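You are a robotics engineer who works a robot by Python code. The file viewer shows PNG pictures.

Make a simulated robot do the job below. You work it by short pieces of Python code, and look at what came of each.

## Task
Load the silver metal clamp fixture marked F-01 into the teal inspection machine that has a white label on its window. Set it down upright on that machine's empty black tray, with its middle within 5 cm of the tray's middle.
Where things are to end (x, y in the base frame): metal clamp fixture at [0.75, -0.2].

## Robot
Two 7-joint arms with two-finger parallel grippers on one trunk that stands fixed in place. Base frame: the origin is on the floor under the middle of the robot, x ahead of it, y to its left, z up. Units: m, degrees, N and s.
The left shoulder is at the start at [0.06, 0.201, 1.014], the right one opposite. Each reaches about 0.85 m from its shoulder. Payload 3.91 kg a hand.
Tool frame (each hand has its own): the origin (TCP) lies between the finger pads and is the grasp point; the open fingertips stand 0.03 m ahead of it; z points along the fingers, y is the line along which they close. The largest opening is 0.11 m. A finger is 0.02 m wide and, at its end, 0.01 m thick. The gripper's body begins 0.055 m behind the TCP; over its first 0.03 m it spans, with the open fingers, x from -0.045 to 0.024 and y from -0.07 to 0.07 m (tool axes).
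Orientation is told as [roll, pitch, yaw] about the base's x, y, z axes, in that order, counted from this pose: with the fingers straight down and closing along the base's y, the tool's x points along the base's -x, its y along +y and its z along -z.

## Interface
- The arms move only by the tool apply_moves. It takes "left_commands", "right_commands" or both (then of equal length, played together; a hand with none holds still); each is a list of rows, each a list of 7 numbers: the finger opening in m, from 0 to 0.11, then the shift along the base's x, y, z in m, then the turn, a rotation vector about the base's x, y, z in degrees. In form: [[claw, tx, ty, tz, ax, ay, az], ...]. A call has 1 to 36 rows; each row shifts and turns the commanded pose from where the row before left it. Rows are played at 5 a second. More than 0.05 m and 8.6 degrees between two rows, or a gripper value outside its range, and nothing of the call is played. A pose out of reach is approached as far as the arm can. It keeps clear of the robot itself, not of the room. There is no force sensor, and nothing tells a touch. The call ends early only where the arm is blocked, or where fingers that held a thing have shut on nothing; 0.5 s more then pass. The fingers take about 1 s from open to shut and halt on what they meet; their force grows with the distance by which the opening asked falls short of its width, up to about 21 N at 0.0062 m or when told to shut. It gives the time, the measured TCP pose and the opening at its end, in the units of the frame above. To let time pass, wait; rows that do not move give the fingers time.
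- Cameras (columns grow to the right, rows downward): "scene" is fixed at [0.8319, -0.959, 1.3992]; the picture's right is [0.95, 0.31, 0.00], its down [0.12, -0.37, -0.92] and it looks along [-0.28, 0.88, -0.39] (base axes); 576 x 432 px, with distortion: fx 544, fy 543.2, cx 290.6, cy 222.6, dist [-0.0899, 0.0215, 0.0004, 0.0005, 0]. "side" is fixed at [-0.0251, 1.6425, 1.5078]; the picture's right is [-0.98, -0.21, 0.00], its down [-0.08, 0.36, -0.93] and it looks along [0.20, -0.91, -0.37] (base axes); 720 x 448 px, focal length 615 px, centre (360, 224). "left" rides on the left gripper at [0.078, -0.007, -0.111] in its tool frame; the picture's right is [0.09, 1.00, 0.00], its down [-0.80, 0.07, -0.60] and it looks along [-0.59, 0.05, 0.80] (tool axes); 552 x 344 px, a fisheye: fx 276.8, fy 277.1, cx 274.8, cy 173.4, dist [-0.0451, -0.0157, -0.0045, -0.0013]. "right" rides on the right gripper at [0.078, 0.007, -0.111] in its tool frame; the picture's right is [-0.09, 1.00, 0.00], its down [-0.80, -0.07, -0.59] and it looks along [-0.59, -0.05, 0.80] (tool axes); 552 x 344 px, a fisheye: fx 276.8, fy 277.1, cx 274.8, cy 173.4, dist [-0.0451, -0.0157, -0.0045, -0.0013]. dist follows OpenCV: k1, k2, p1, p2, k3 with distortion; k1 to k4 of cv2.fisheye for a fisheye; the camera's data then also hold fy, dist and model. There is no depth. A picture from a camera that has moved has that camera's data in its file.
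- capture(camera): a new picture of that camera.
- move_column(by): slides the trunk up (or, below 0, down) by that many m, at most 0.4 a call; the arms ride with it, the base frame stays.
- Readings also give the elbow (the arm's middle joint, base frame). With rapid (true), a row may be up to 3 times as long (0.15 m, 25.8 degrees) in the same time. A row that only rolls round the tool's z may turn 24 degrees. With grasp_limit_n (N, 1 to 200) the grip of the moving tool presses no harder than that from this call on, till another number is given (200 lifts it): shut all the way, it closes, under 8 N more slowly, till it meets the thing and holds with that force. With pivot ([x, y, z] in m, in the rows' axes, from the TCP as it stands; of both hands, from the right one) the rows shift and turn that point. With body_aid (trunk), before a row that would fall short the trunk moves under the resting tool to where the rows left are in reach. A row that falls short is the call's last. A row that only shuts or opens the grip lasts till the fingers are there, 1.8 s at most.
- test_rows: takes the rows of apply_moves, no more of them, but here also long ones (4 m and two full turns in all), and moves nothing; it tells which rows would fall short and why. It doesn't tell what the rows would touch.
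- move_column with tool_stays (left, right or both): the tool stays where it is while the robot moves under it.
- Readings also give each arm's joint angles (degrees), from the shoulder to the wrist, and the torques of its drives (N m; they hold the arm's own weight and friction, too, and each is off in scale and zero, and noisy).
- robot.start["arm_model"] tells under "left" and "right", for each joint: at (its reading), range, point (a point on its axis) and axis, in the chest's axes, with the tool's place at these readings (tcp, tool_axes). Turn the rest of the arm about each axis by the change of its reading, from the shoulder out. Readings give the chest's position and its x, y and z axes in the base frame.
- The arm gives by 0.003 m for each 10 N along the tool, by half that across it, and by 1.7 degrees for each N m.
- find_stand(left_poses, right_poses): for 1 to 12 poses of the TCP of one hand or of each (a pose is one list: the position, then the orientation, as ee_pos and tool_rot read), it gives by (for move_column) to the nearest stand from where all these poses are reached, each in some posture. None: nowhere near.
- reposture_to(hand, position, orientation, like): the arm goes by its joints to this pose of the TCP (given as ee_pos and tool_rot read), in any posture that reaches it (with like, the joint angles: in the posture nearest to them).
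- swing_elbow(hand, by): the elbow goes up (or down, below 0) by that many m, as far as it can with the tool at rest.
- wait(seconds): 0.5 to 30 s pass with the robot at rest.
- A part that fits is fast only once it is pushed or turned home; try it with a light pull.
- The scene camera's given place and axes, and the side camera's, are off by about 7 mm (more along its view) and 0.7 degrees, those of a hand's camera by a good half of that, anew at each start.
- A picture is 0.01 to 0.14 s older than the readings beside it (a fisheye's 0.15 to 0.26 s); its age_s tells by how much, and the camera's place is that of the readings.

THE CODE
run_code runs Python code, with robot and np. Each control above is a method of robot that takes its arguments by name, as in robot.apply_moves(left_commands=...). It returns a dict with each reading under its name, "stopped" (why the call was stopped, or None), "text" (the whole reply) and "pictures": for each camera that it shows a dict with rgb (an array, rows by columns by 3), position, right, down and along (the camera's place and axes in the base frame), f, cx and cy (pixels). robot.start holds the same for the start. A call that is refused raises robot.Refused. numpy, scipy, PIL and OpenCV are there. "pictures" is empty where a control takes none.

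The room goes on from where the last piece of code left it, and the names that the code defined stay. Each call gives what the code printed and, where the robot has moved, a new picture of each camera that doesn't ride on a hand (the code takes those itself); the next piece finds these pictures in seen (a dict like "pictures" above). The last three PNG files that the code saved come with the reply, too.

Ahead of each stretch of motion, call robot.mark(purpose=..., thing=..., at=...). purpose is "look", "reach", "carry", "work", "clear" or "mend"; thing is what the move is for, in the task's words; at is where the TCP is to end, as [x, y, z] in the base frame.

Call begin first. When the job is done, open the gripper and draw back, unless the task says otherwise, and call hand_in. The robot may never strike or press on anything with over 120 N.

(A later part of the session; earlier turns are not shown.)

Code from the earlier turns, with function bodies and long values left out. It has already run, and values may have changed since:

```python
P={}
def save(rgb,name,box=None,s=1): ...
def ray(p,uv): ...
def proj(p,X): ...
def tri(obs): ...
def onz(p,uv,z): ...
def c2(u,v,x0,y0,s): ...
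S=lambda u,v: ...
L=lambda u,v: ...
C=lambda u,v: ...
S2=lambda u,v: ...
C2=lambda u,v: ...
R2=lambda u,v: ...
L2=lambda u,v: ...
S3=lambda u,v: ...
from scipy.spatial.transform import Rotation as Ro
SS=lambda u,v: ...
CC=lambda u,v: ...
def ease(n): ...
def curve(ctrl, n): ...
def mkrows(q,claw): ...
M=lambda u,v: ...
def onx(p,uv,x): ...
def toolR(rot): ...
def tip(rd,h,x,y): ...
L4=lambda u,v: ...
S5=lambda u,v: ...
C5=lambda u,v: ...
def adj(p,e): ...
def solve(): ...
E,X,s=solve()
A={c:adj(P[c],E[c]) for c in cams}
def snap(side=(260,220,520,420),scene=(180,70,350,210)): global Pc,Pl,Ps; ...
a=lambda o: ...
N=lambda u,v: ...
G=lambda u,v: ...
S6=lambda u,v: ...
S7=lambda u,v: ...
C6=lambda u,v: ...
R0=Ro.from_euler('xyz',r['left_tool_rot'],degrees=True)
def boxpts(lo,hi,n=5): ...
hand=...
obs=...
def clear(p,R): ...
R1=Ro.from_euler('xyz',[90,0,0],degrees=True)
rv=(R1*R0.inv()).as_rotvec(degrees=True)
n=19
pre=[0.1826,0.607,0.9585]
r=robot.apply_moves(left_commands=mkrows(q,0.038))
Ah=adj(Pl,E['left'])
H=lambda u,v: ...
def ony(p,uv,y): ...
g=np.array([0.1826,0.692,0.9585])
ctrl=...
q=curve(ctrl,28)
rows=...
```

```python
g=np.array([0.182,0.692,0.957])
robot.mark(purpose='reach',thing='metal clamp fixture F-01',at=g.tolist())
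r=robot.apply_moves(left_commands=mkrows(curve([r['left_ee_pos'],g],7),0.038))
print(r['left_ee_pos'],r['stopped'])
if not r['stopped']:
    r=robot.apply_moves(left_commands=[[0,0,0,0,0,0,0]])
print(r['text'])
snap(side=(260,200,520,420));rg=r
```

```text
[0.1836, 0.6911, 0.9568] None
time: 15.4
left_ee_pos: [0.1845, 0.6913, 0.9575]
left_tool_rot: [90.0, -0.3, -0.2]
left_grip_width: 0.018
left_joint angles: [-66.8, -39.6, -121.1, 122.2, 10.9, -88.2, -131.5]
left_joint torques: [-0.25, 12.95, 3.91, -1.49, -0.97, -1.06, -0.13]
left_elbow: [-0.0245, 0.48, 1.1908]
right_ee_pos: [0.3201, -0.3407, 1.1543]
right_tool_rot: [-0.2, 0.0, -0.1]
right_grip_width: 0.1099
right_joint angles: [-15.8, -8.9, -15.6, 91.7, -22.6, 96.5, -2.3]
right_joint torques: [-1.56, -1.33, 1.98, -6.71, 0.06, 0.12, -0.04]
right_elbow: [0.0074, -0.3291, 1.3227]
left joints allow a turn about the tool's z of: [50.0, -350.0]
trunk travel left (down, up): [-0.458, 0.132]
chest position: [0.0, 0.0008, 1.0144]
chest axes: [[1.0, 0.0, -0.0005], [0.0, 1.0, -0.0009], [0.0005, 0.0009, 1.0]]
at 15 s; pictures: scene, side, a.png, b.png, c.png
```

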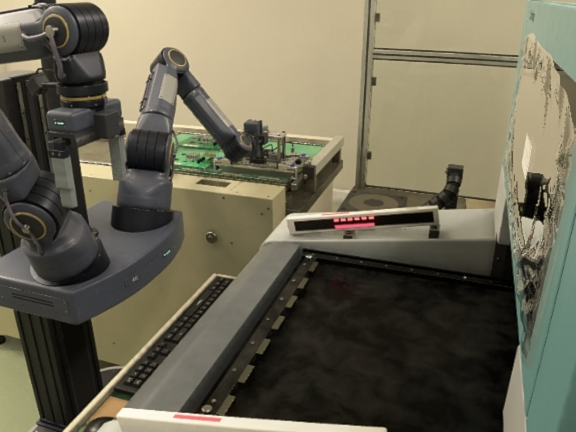

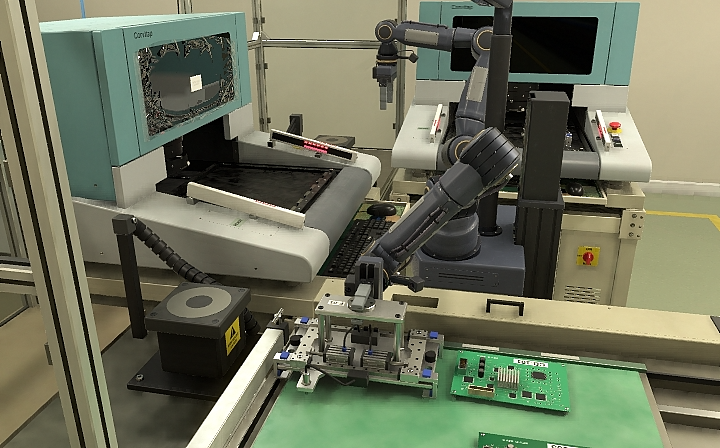

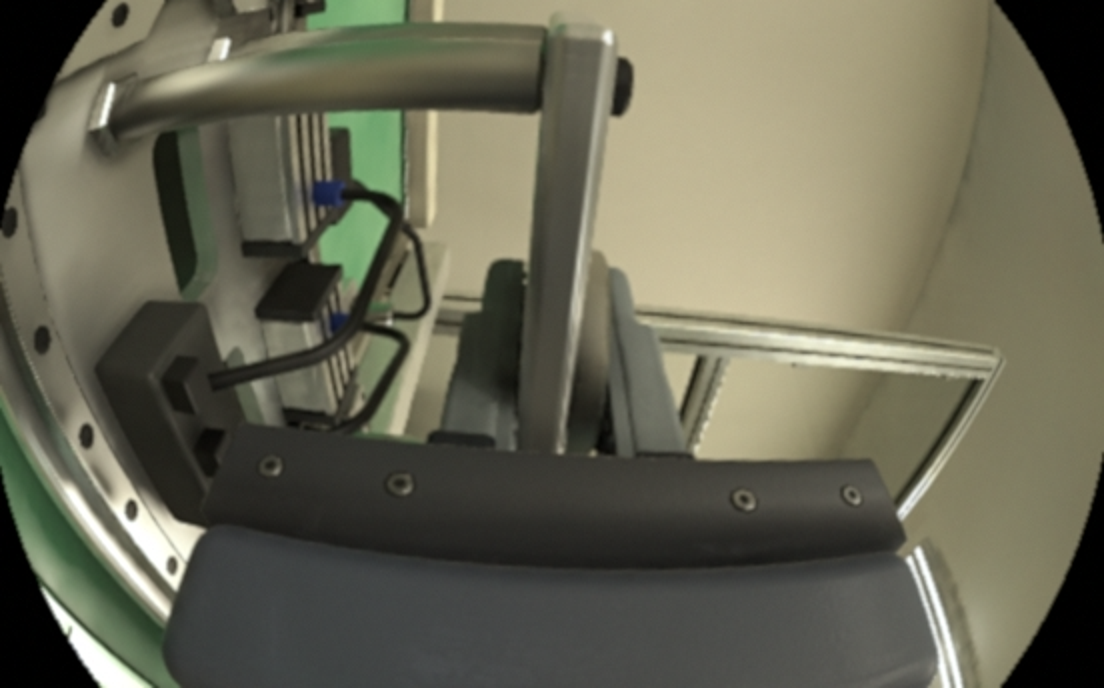

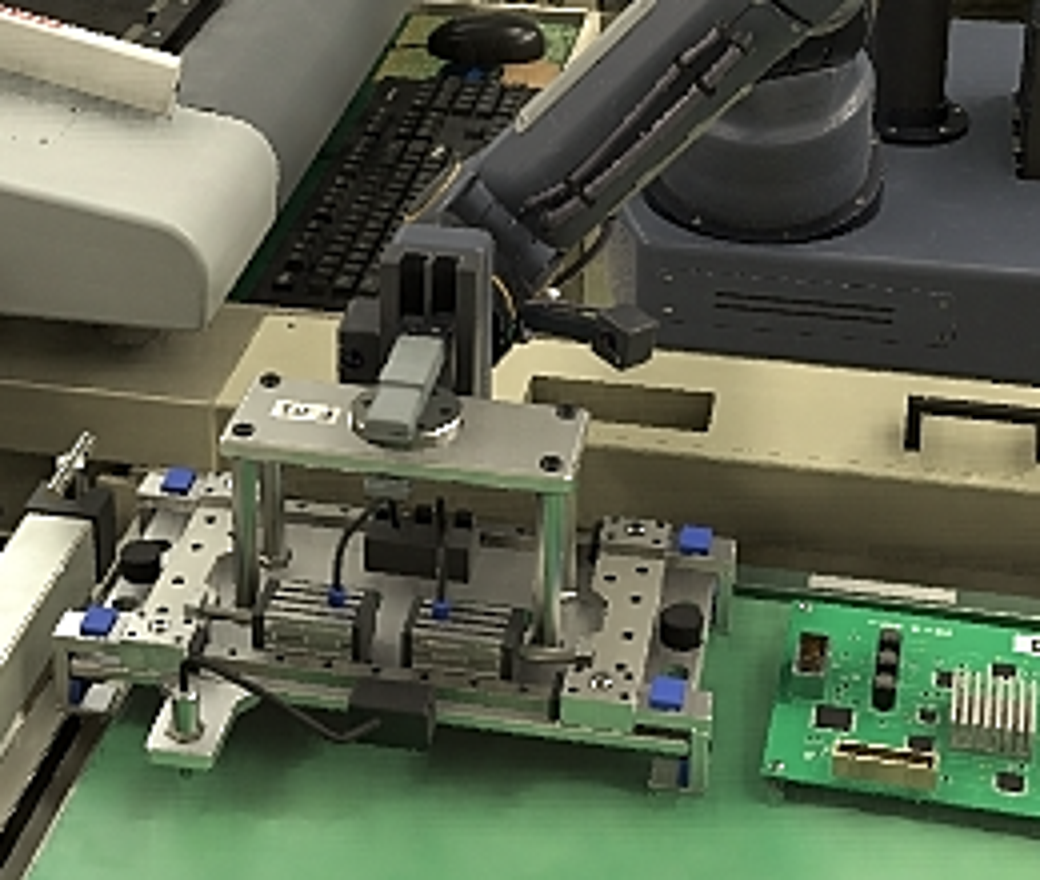

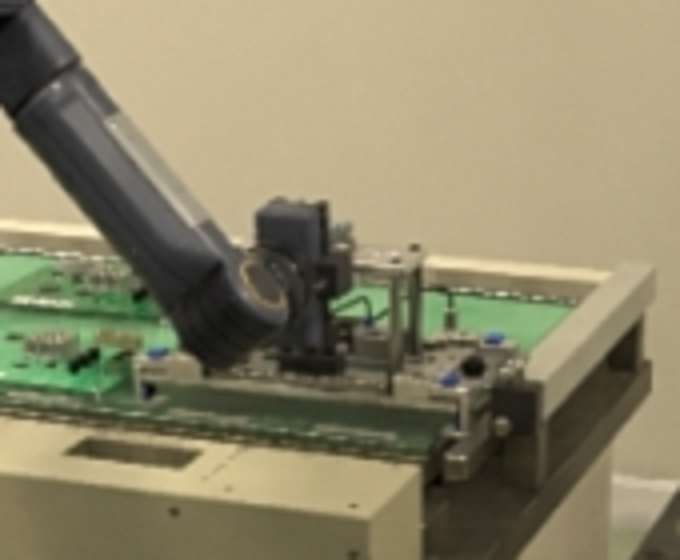

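```python
Pg2=Pl
p0=np.array(r['left_ee_pos']);p1=p0+[0,0,0.04]
robot.mark(purpose='carry',thing='metal clamp fixture F-01',at=p1.tolist())
r=robot.apply_moves(left_commands=mkrows(curve([p0,p1],7),0.0))
print(r['text'])
snap(side=(260,200,520,420))
```

```text
time: 17.9
left_ee_pos: [0.1844, 0.6922, 0.9909]
left_tool_rot: [89.5, 0.1, -0.3]
left_grip_width: 0.0216
left_joint angles: [-62.8, -32.3, -116.3, 123.4, 16.3, -83.3, -131.4]
left_joint torques: [-1.28, 20.74, 9.01, -8.25, -3.94, -4.48, -0.06]
left_elbow: [-0.0232, 0.4493, 1.2259]
right_ee_pos: [0.3201, -0.3398, 1.1529]
right_tool_rot: [-0.2, 0.0, 0.0]
right_grip_width: 0.1099
right_joint angles: [-15.7, -8.8, -15.7, 91.6, -22.6, 96.6, -2.5]
right_joint torques: [-1.33, -1.21, 1.44, -6.19, 0.02, 0.1, 0.02]
right_elbow: [0.0074, -0.3291, 1.3227]
left joints allow a turn about the tool's z of: [50.0, -360.0]
trunk travel left (down, up): [-0.458, 0.132]
chest position: [0.0005, 0.003, 1.0136]
chest axes: [[1.0, 0.0, -0.0009], [0.0, 1.0, -0.0023], [0.0009, 0.0023, 1.0]]
at 18 s; pictures: scene, side, a.png, b.png, c.png
```

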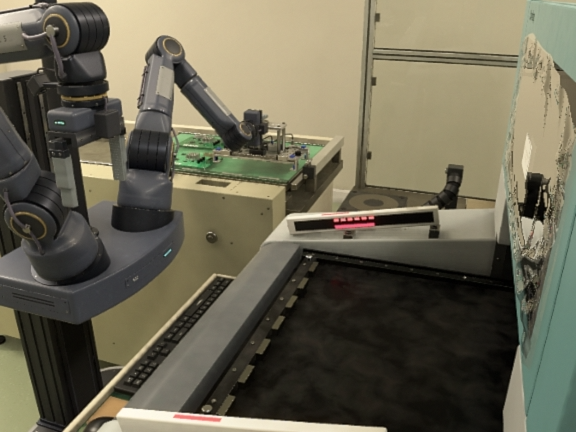

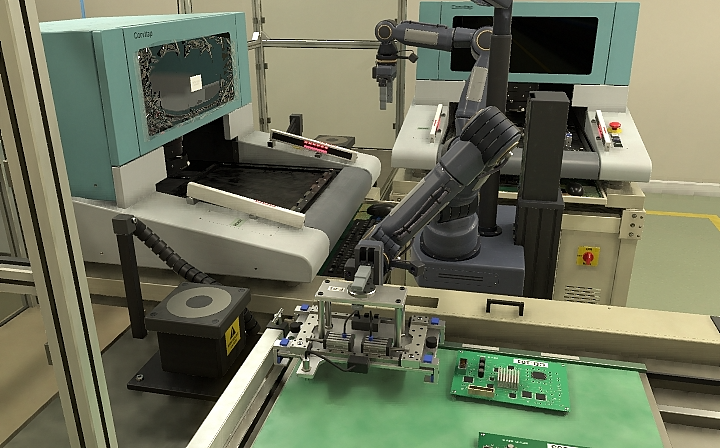

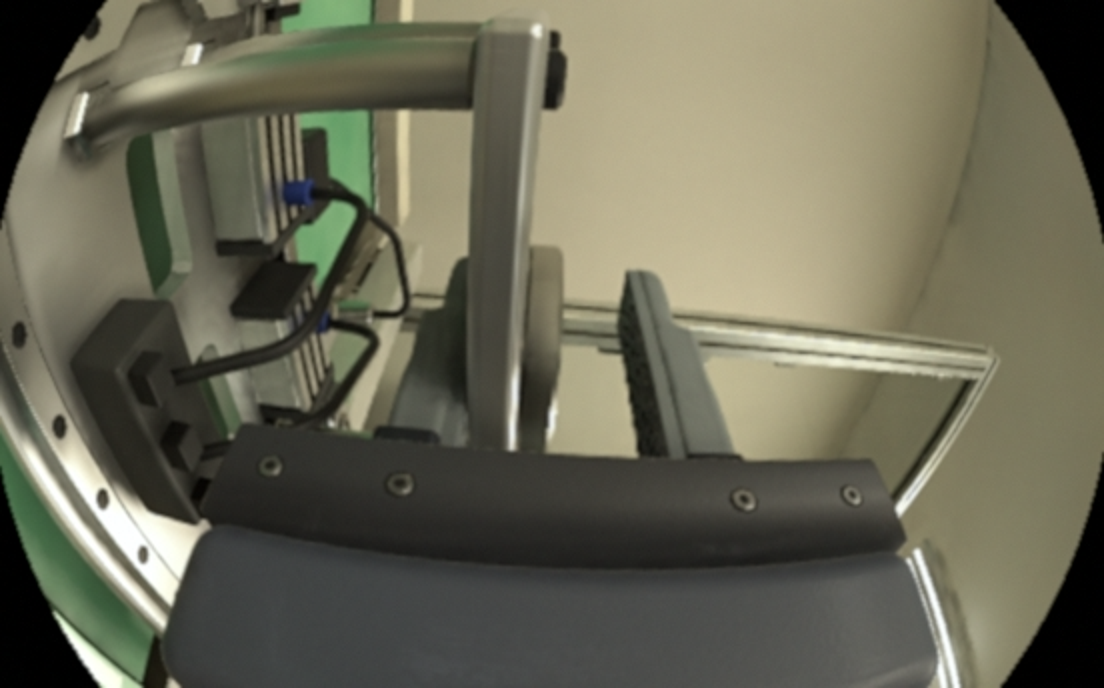

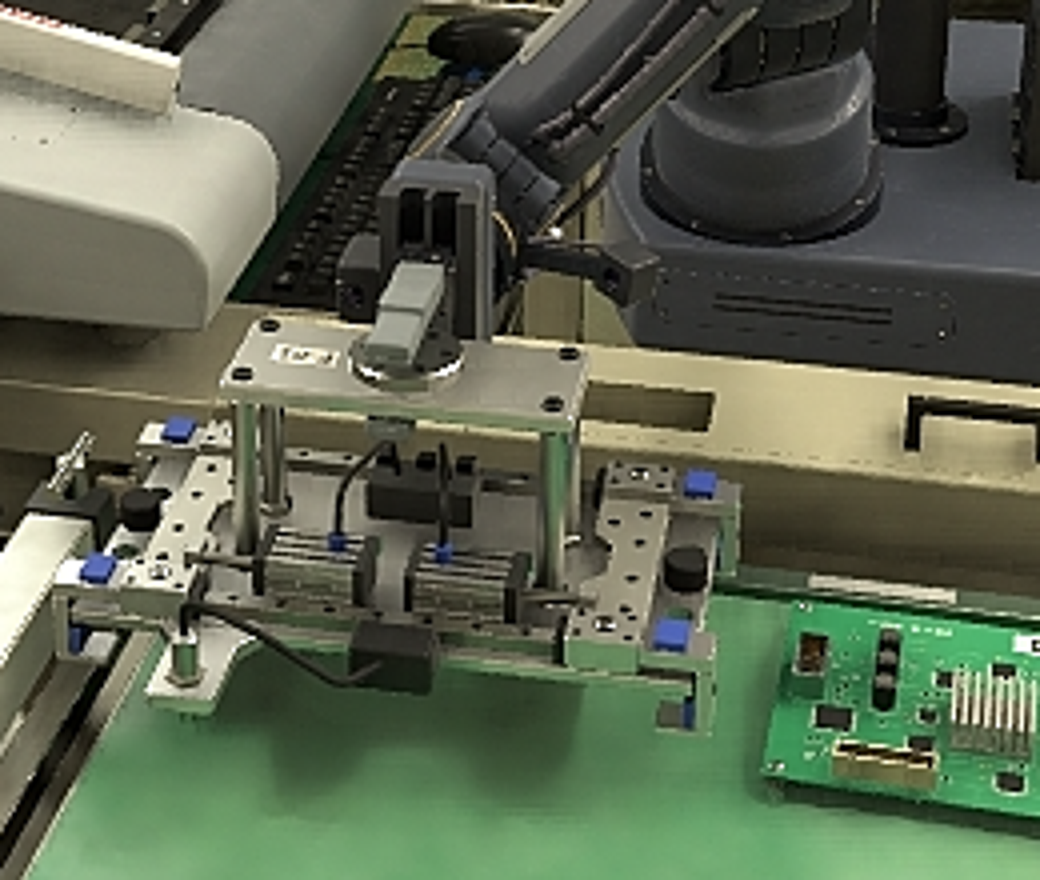

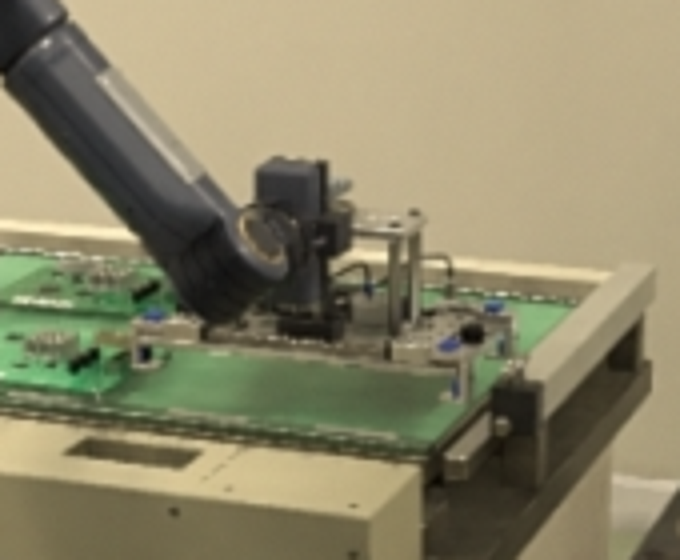

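```python
for i in range(3):
    c=robot.capture(camera='left');print(c['text'],c['pictures']['left']['age_s'])
w=robot.wait(seconds=0.5);print(w['text'])
snap(side=(260,200,520,420))
```

```text
taken 0.176
taken 0.176
taken 0.176
time: 18.4
left_ee_pos: [0.1839, 0.6928, 0.9919]
left_tool_rot: [89.6, -0.1, -0.1]
left_grip_width: 0.0181
left_joint angles: [-62.8, -32.4, -116.3, 123.2, 16.1, -83.3, -131.4]
left_joint torques: [-1.57, 20.93, 9.07, -8.01, -3.95, -4.47, 0.03]
left_elbow: [-0.0219, 0.4483, 1.2294]
right_ee_pos: [0.3201, -0.3398, 1.1528]
right_tool_rot: [-0.2, 0.0, -0.1]
right_grip_width: 0.1099
right_joint angles: [-15.7, -8.8, -15.7, 91.6, -22.6, 96.5, -2.5]
right_joint torques: [-1.23, -1.62, 1.65, -6.69, 0.05, 0.16, -0.03]
right_elbow: [0.0074, -0.3291, 1.3227]
trunk travel left (down, up): [-0.458, 0.132]
chest position: [0.0005, 0.003, 1.0137]
chest axes: [[1.0, 0.0, -0.0009], [0.0, 1.0, -0.0024], [0.0009, 0.0024, 1.0]]
at 18 s; pictures: scene, side, a.png, b.png, c.png
```

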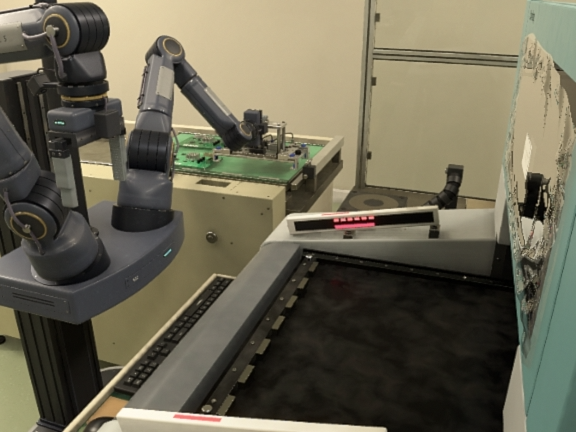

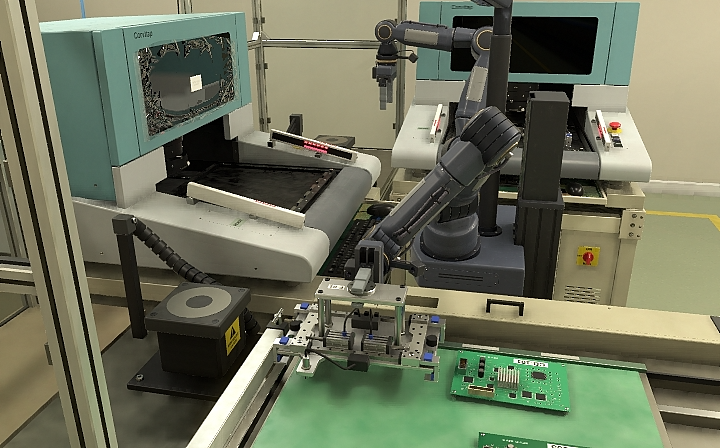

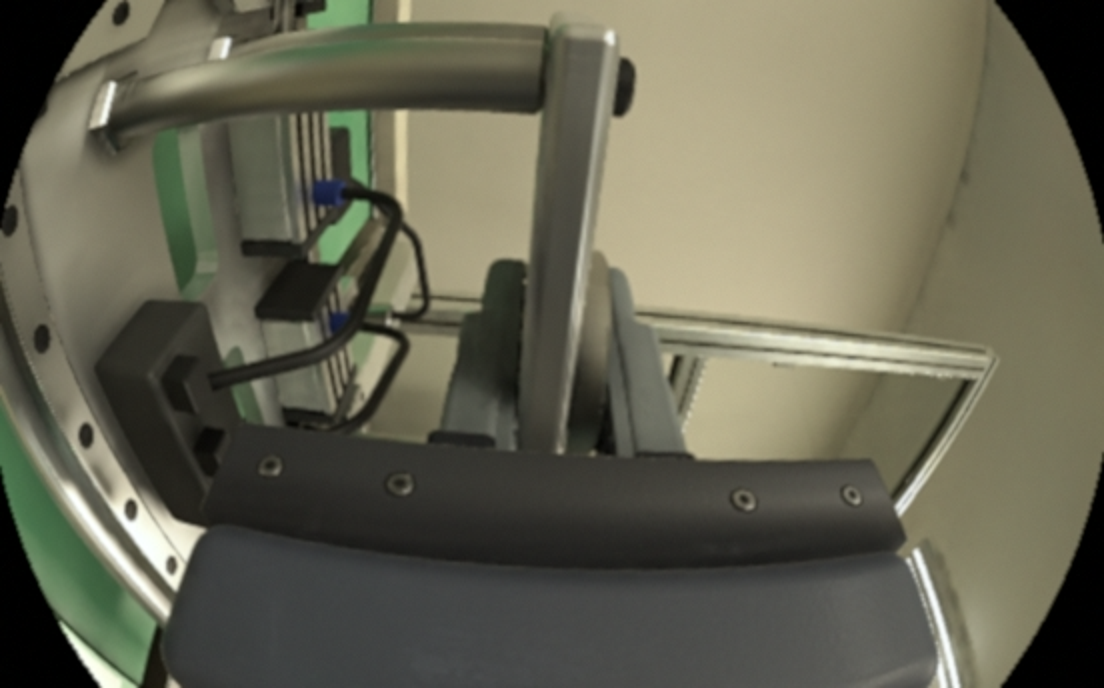

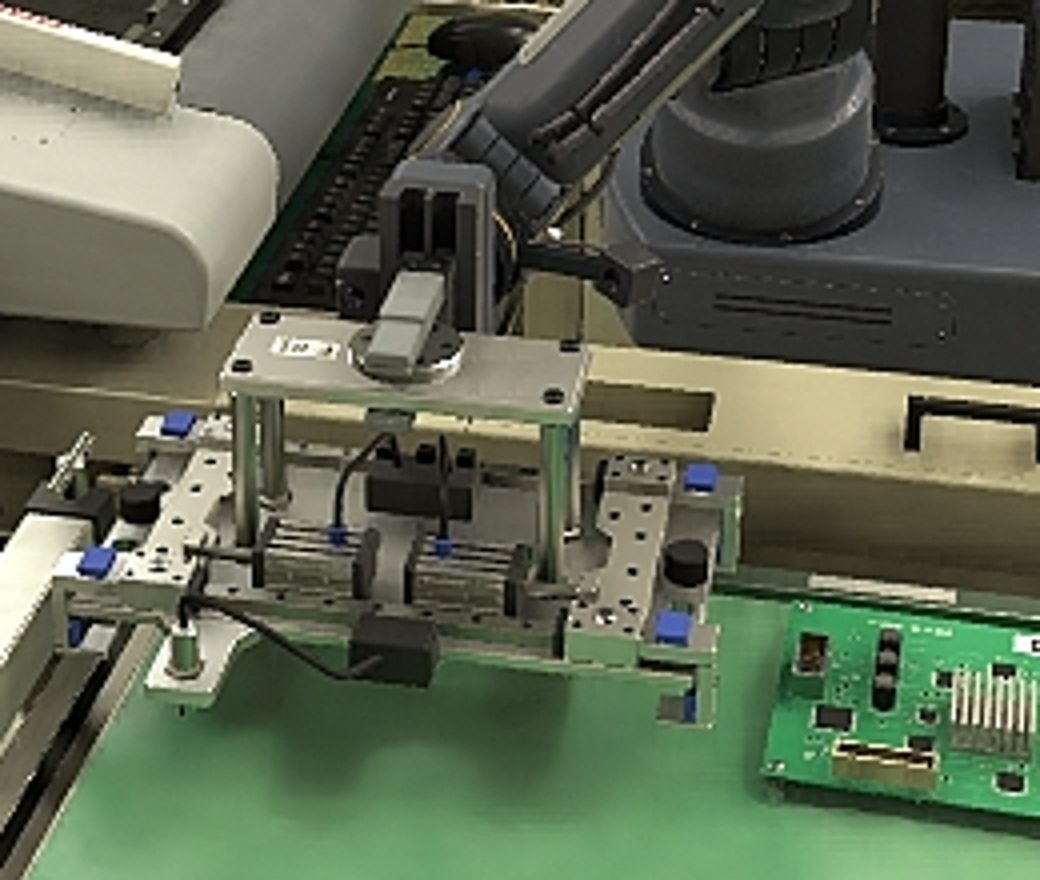

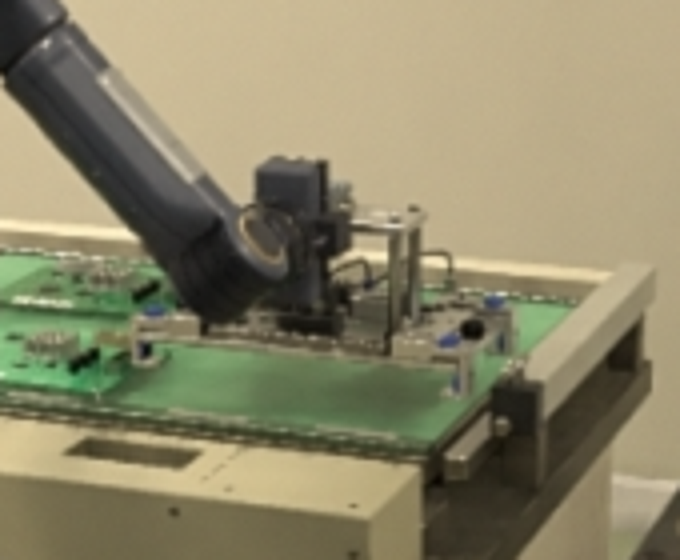

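```python
r=w
def trap(n,m):
    v=np.ones(n);ramp=0.5-0.5*np.cos(np.pi*(np.arange(m)+.7)/(m+.4));v[:m]=ramp;v[-m:]=ramp[::-1]
    e=np.r_[0,np.cumsum(v)];return e/e[-1]
_e=ease;ease=lambda n:trap(n,7)
ctrl=[[*r['left_ee_pos'],0,0,0],[0.19,0.69,1.16,0,0,0],[0.42,0.52,1.175,0,0,-35],[0.62,0.15,1.175,0,0,-72],[0.72,-0.15,1.17,0,0,-90],[0.754,-0.2,1.10,0,0,-90],[0.754,-0.2,1.04,0,0,-90]]
q=curve(ctrl,36);ease=_e
rows=mkrows(q,0)
print(max(np.linalg.norm(x[1:4]) for x in rows),max(np.linalg.norm(x[4:]) for x in rows))
t=robot.test_rows(left_commands=rows)['text'];print(t)
if 'every row' in t:
    robot.mark(purpose='carry',thing='metal clamp fixture F-01',at=[0.754,-0.2,1.04])
    r=robot.apply_moves(left_commands=rows);print(r['text'])
    snap(side=(130,70,400,260),scene=(270,180,540,420))
```

```text
0.04384102331394675 5.308551825354126
every row is in reach
time: 27.2
left_ee_pos: [0.7548, -0.2012, 1.045]
left_tool_rot: [89.8, 0.1, -90.1]
left_grip_width: 0.0181
left_joint angles: [-50.6, 107.0, -120.5, 28.7, 31.9, 26.1, -17.1]
left_joint torques: [-11.36, -38.07, -11.98, 5.46, -2.58, -1.63, 0.02]
left_elbow: [0.2649, -0.0668, 1.0089]
right_ee_pos: [0.3208, -0.3434, 1.1519]
right_tool_rot: [-0.1, 0.1, -0.1]
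right_grip_width: 0.1099
right_joint angles: [-15.6, -9.3, -15.1, 92.1, -22.7, 96.5, -2.0]
right_joint torques: [-1.53, -0.96, 1.48, -6.9, 0.06, 0.13, -0.07]
right_elbow: [0.006, -0.3286, 1.3244]
left joints allow a turn about the tool's z of: [170.0, -190.0]
trunk travel left (down, up): [-0.458, 0.132]
chest position: [0.0041, -0.0032, 1.0151]
chest axes: [[1.0, 0.0, -0.0036], [0.0, 1.0, 0.0021], [0.0036, -0.0021, 1.0]]
at 27 s; pictures: scene, side, a.png, b.png, c.png
```

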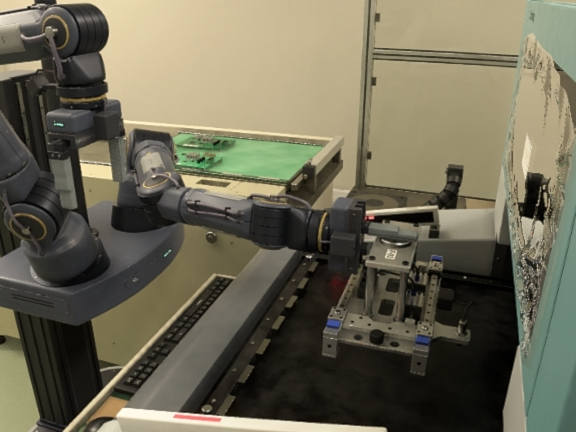

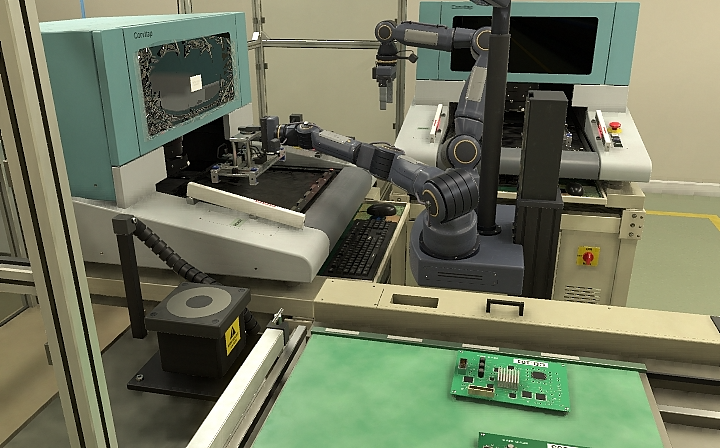

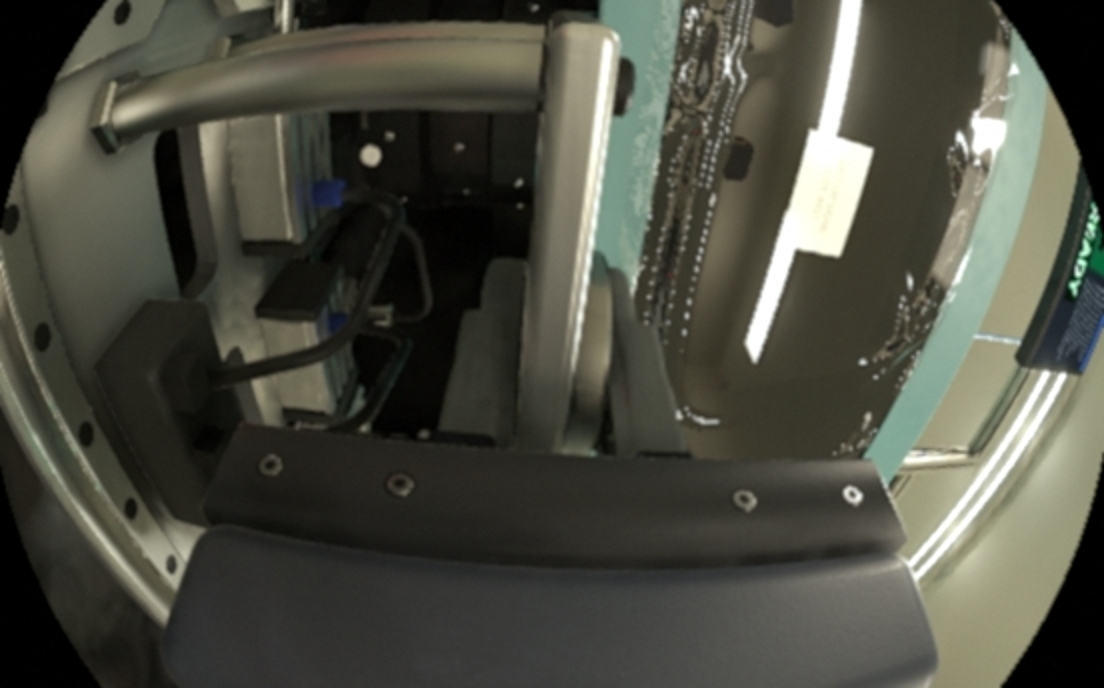

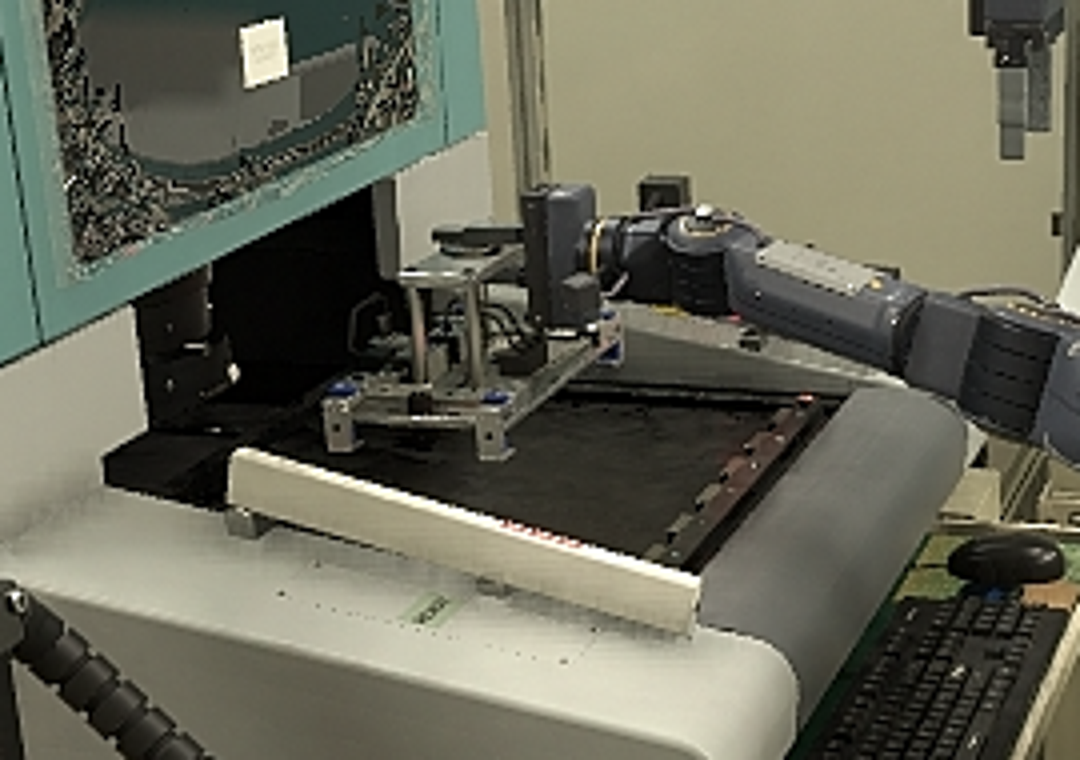

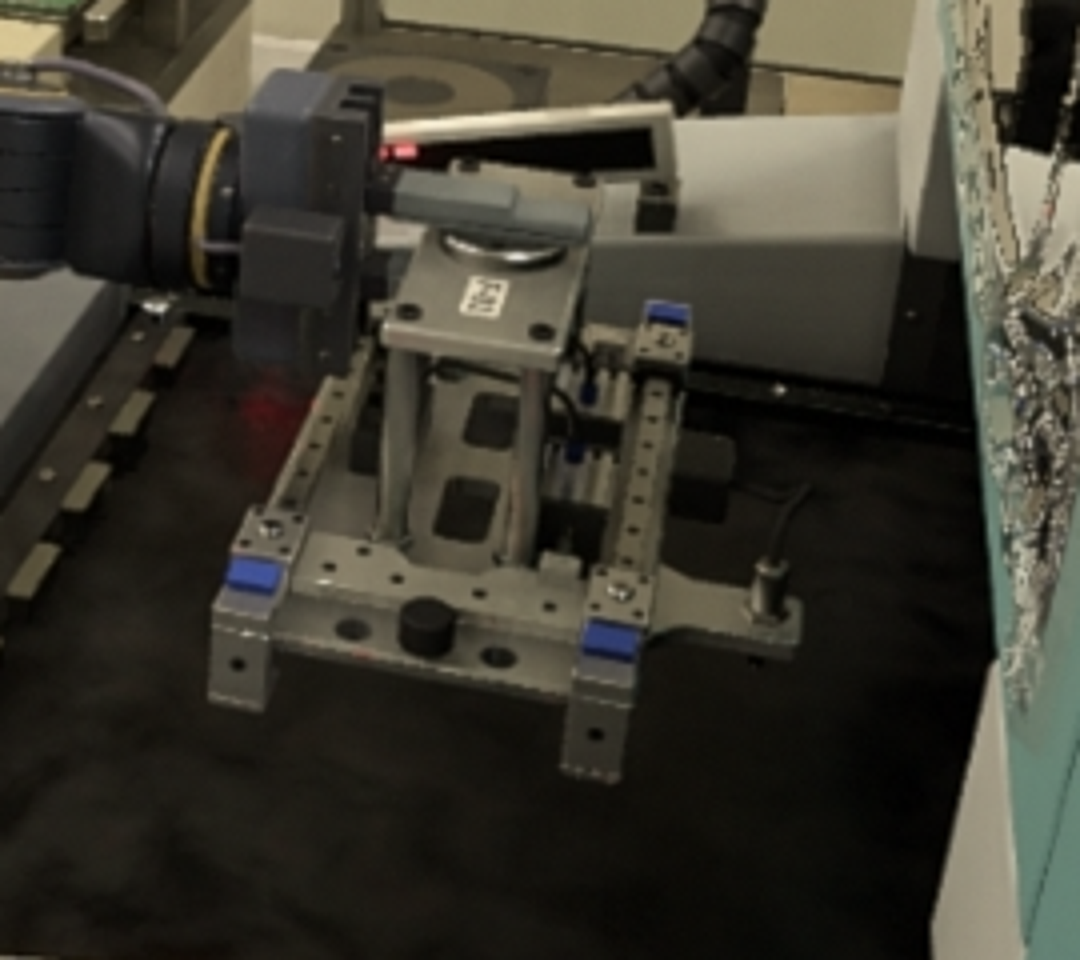

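```python
from scipy.ndimage import map_coordinates,gaussian_filter
def ortho(p,z,xs,ys):
    Xg,Yg=np.meshgrid(xs,ys);uv=proj(p,np.c_[Xg.ravel(),Yg.ravel(),np.full(Xg.size,z)])
    im=np.asarray(p['rgb'],float)[...,1]
    return map_coordinates(im,[uv[:,1],uv[:,0]],order=1).reshape(Xg.shape)
xs=np.arange(0.585,0.72,0.002);ys=np.arange(-0.22,0.03,0.002)
for z in np.arange(0.82,0.872,0.003):
    o=[ortho(A[c],z,xs,ys) for c in('right','scene')]
    o=[gaussian_filter(x,1.5)-gaussian_filter(x,8) for x in o]
    print(round(z,3),round(np.corrcoef(o[0].ravel(),o[1].ravel())[0,1],3))
C8=lambda u,v:(A['scene'],c2(u,v,270,180,4));S8=lambda u,v:(A['side'],c2(u,v,130,70,4))
print('blue',tri([C8(667,310),S8(343,385)]),'foot',tri([C8(208,704),S8(622,360)]),ony(*C8(236,708),-0.2-0.145),ony(*C8(590,778),-0.2-0.145),ony(*S8(492,461),-0.2+0.146))
save(P['scene']['rgb'],'a.png',(220,240,340,390),7)
```

```text
0.82 -0.112
0.823 -0.147
0.826 -0.123
0.829 -0.008
0.832 0.229
0.835 0.561
0.838 0.81
0.841 0.741
0.844 0.431
0.847 0.155
0.85 0.013
0.853 -0.048
0.856 -0.062
0.859 -0.043
0.862 -0.02
0.865 -0.004
0.868 -0.005
0.871 -0.024
blue (array([ 0.8086, -0.0697,  0.9649]), [[0.7, -0.3], [0.4, 0.2]]) foot (array([ 0.6761, -0.3454,  0.9186]), [[1.2, -0.1], [0.5, 0.0]]) [ 0.6845 -0.345   0.9185] [ 0.8091 -0.345   0.9186] [ 0.6839 -0.054   0.9173]
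at 27 s; pictures: a.png
```

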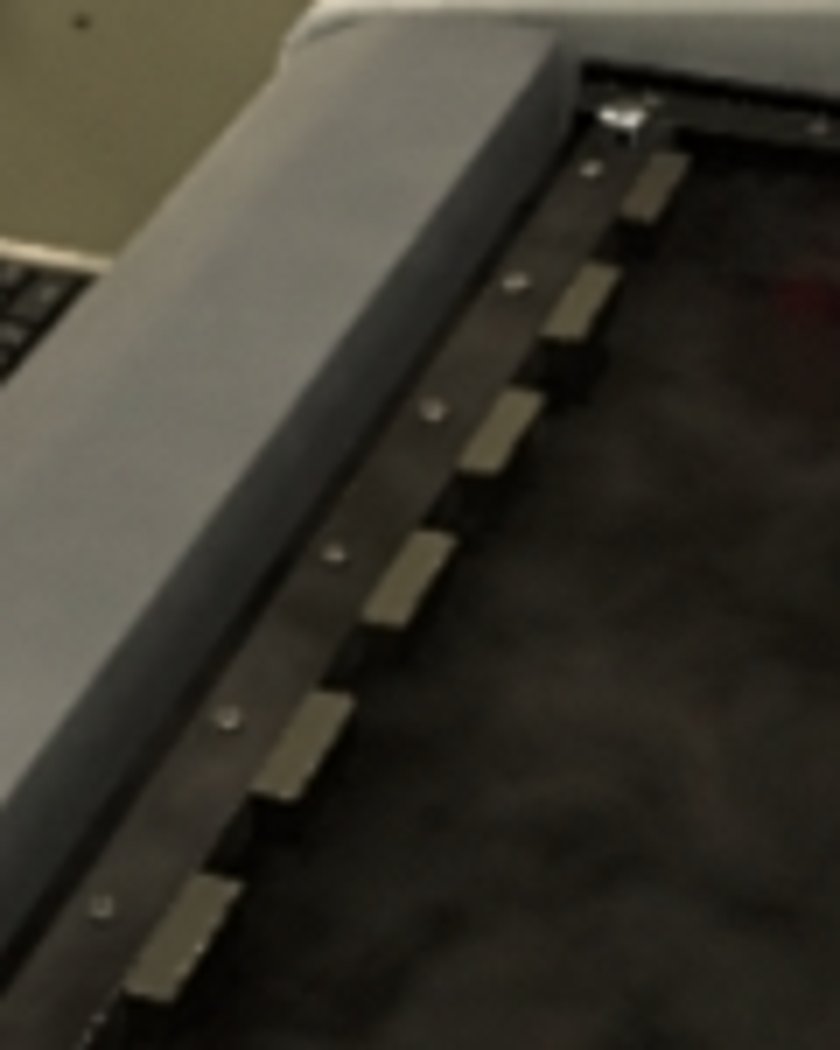

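```python
p0=np.array(r['left_ee_pos']);d=np.array([0.002,0.001,-0.083])
e=np.array([0,.04,.15,.31,.49,.66,.79,.88,.935,.97,.99,1])
rows=mkrows(np.outer(e,d),0)
t=robot.test_rows(left_commands=rows)['text'];print(t)
if 'every row' in t:
    robot.mark(purpose='carry',thing='metal clamp fixture F-01',at=[0.757,-0.2,0.966])
    r=robot.apply_moves(left_commands=rows);print(r['text'])
    snap(side=(130,70,500,300),scene=(200,180,540,420))
```

```text
every row is in reach
time: 30.0
left_ee_pos: [0.7564, -0.1992, 0.9655]
left_tool_rot: [90.0, 0.1, -90.0]
left_grip_width: 0.0181
left_joint angles: [-48.1, 113.2, -118.6, 26.9, 16.2, 25.8, 1.0]
left_joint torques: [-10.29, -32.96, -9.07, 4.74, -1.93, -0.06, 0.13]
left_elbow: [0.2698, -0.0629, 0.9652]
right_ee_pos: [0.3206, -0.3435, 1.1517]
right_tool_rot: [-0.1, 0.1, -0.1]
right_grip_width: 0.1099
right_joint angles: [-15.6, -9.2, -15.2, 91.9, -22.7, 96.6, -2.0]
right_joint torques: [-1.11, -0.89, 1.87, -7.22, 0.11, 0.29, -0.02]
right_elbow: [0.0069, -0.3279, 1.3247]
left joints allow a turn about the tool's z of: [190.0, -180.0]
trunk travel left (down, up): [-0.458, 0.132]
chest position: [0.0039, -0.0027, 1.0142]
chest axes: [[1.0, 0.0, -0.0029], [0.0, 1.0, 0.0019], [0.0029, -0.0019, 1.0]]
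at 30 s; pictures: scene, side, a.png, b.png, c.png
```

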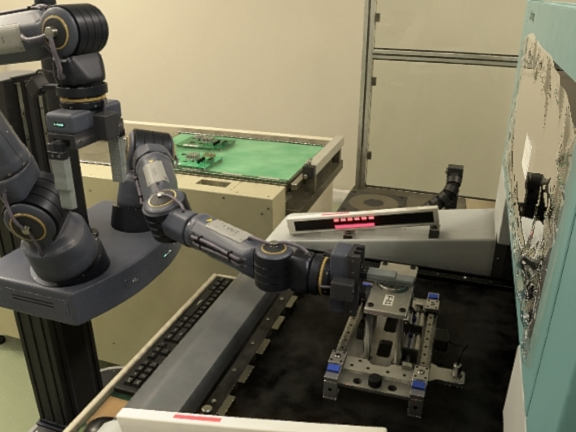

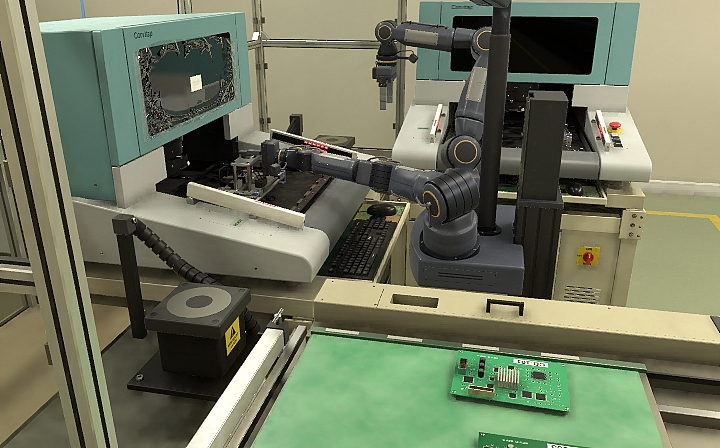

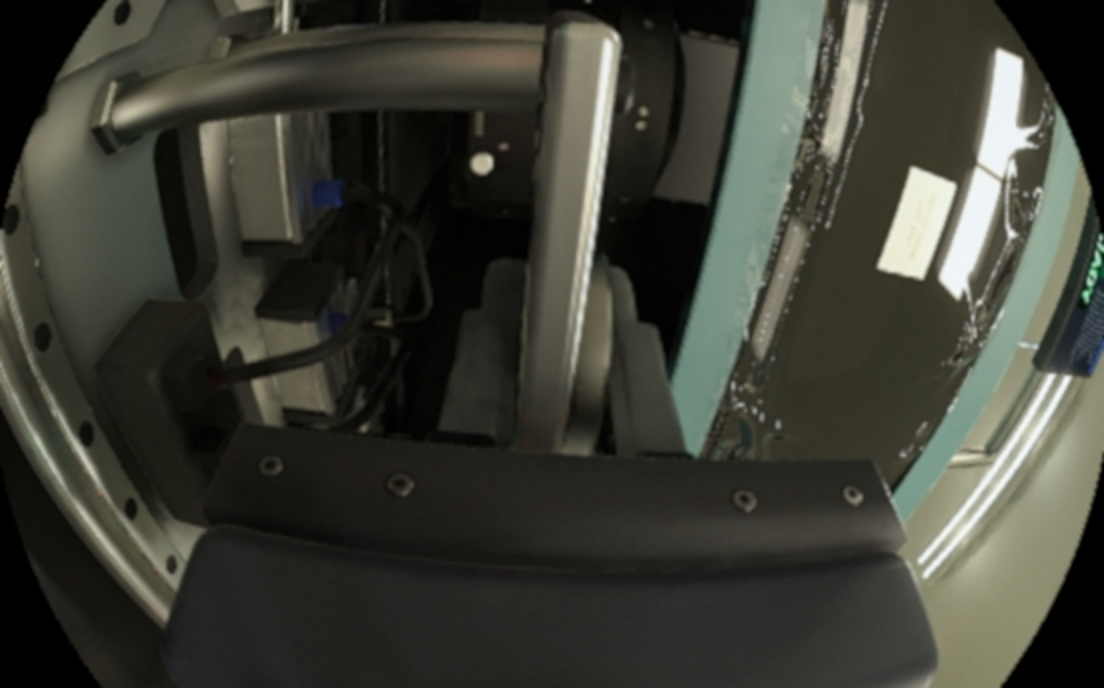

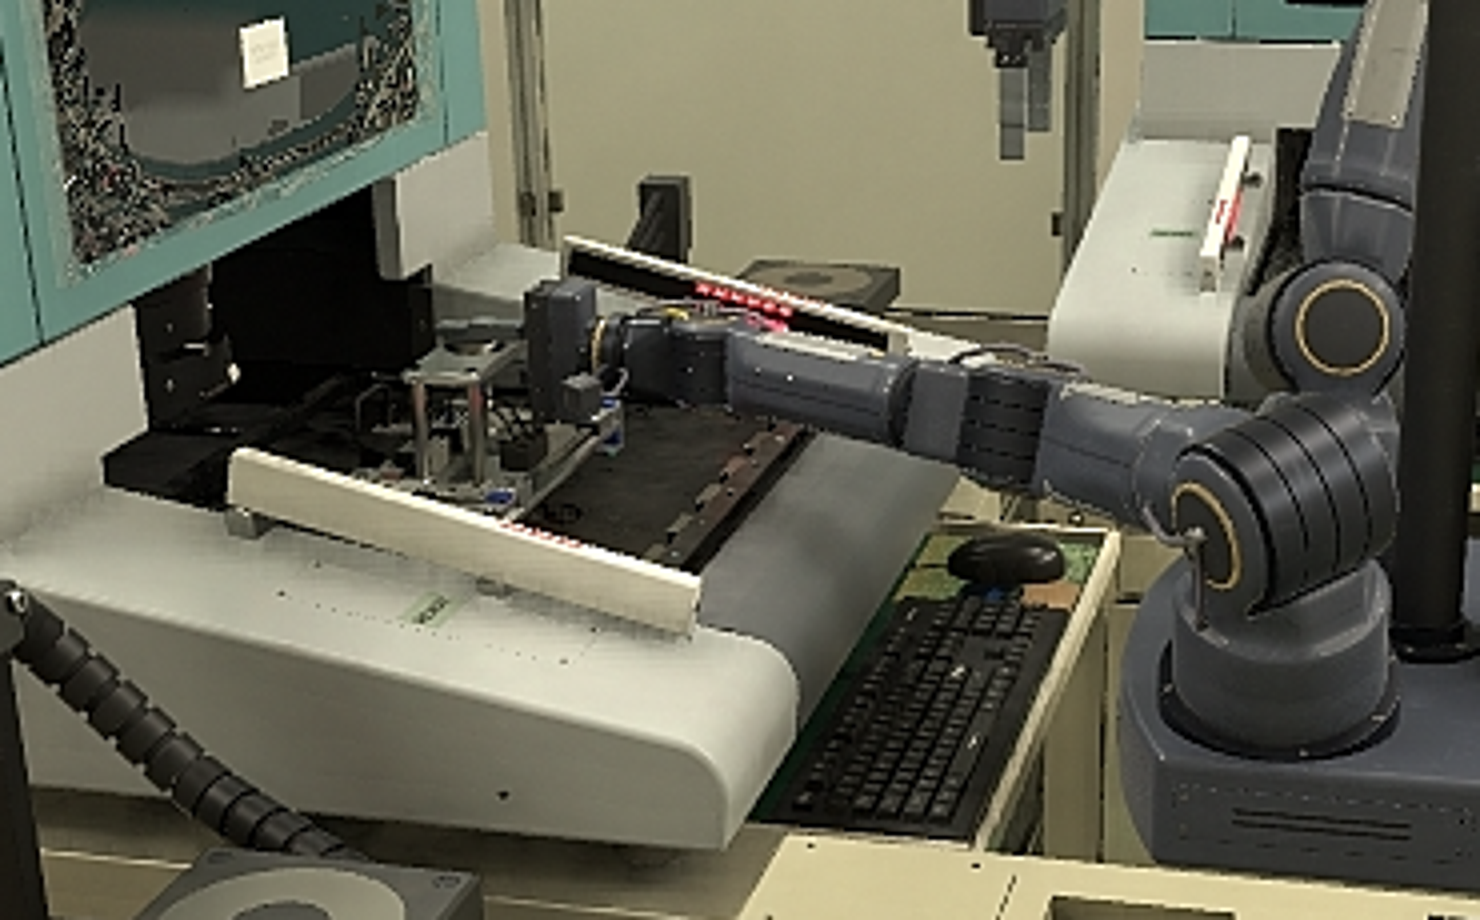

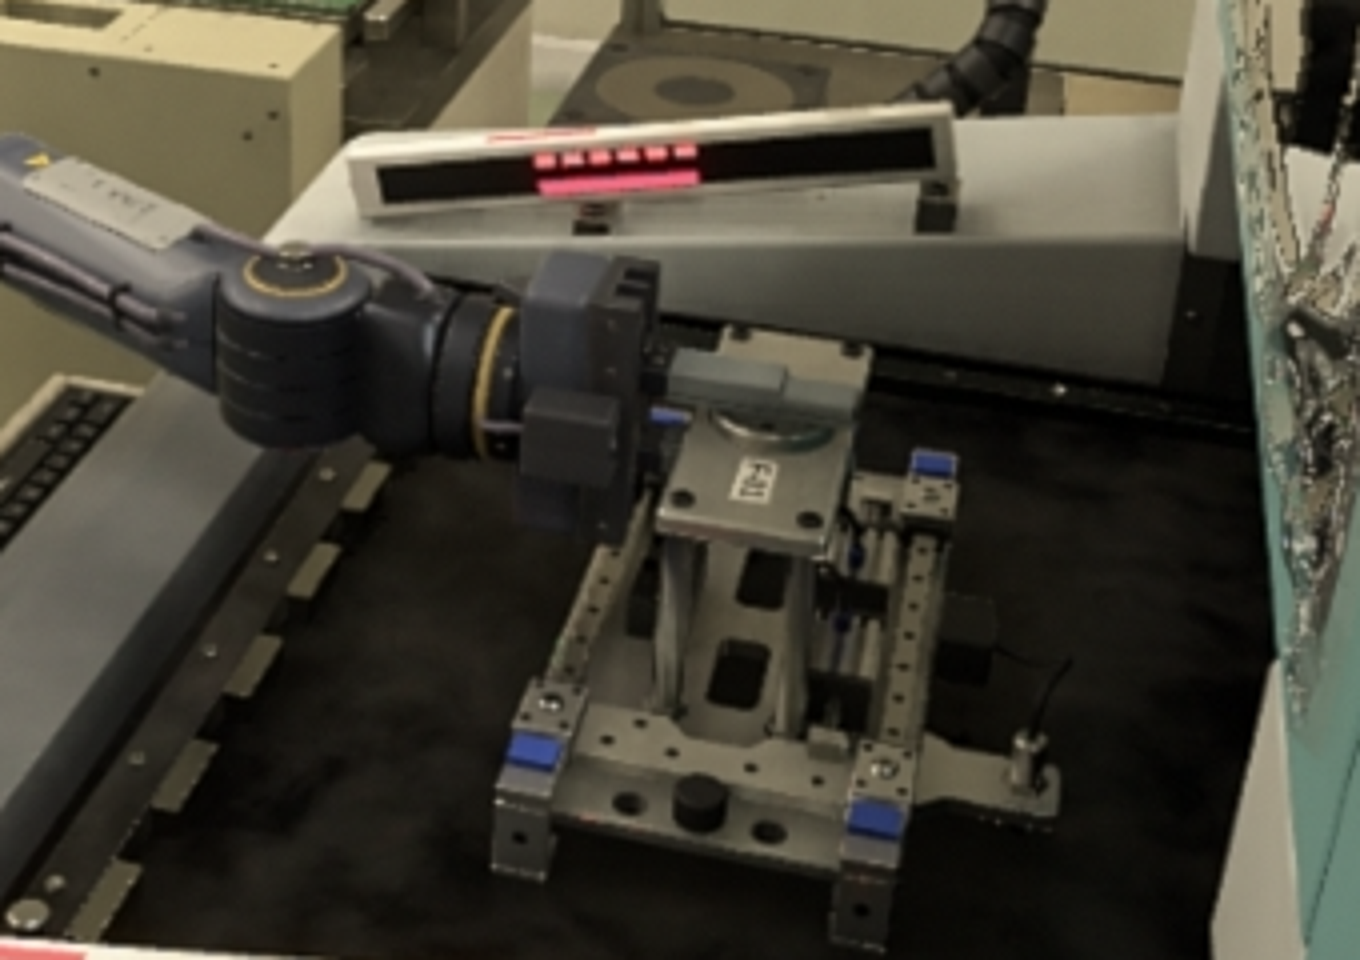

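```python
robot.mark(purpose='carry',thing='metal clamp fixture F-01',at=[0.7564,-0.1992,0.965])
r=robot.apply_moves(left_commands=[[0,0,0,-0.0035,0,0,0],[0,0,0,-0.003,0,0,0]])
print(r['left_ee_pos'],r['left_joint torques'],r['stopped'])
if abs(r['left_joint torques'][1])<30 and r['left_ee_pos'][2]>0.962:
    robot.mark(purpose='clear',thing='metal clamp fixture F-01',at=r['left_ee_pos'])
    r=robot.apply_moves(left_commands=[[0.04,0,0,0,0,0,0]]);print(r['text'])
snap(side=(130,70,500,300),scene=(200,180,540,420))
```

```text
[0.756, -0.1991, 0.9655] [-5.86, -21.04, -3.66, 2.46, -0.59, 0.33, -0.02] None
time: 31.5
left_ee_pos: [0.7551, -0.1984, 0.9582]
left_tool_rot: [90.0, 0.1, -90.0]
left_grip_width: 0.0399
left_joint angles: [-47.6, 113.9, -119.1, 26.4, 15.8, 26.0, 2.1]
left_joint torques: [-5.72, -20.88, -4.2, 2.37, -0.58, 0.11, 0.07]
left_elbow: [0.2666, -0.0573, 0.9645]
right_ee_pos: [0.3203, -0.3426, 1.1515]
right_tool_rot: [-0.1, 0.0, 0.0]
right_grip_width: 0.1099
right_joint angles: [-15.6, -9.0, -15.3, 91.8, -22.6, 96.5, -2.1]
right_joint torques: [-1.54, -1.33, 1.7, -6.94, 0.04, 0.22, -0.02]
right_elbow: [0.0087, -0.3305, 1.3224]
left joints allow a turn about the tool's z of: [190.0, -180.0]
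trunk travel left (down, up): [-0.458, 0.132]
chest position: [0.0017, -0.0018, 1.0138]
chest axes: [[1.0, 0.0, -0.0016], [0.0, 1.0, 0.0016], [0.0016, -0.0016, 1.0]]
at 32 s; pictures: scene, side, a.png, b.png, c.png
```

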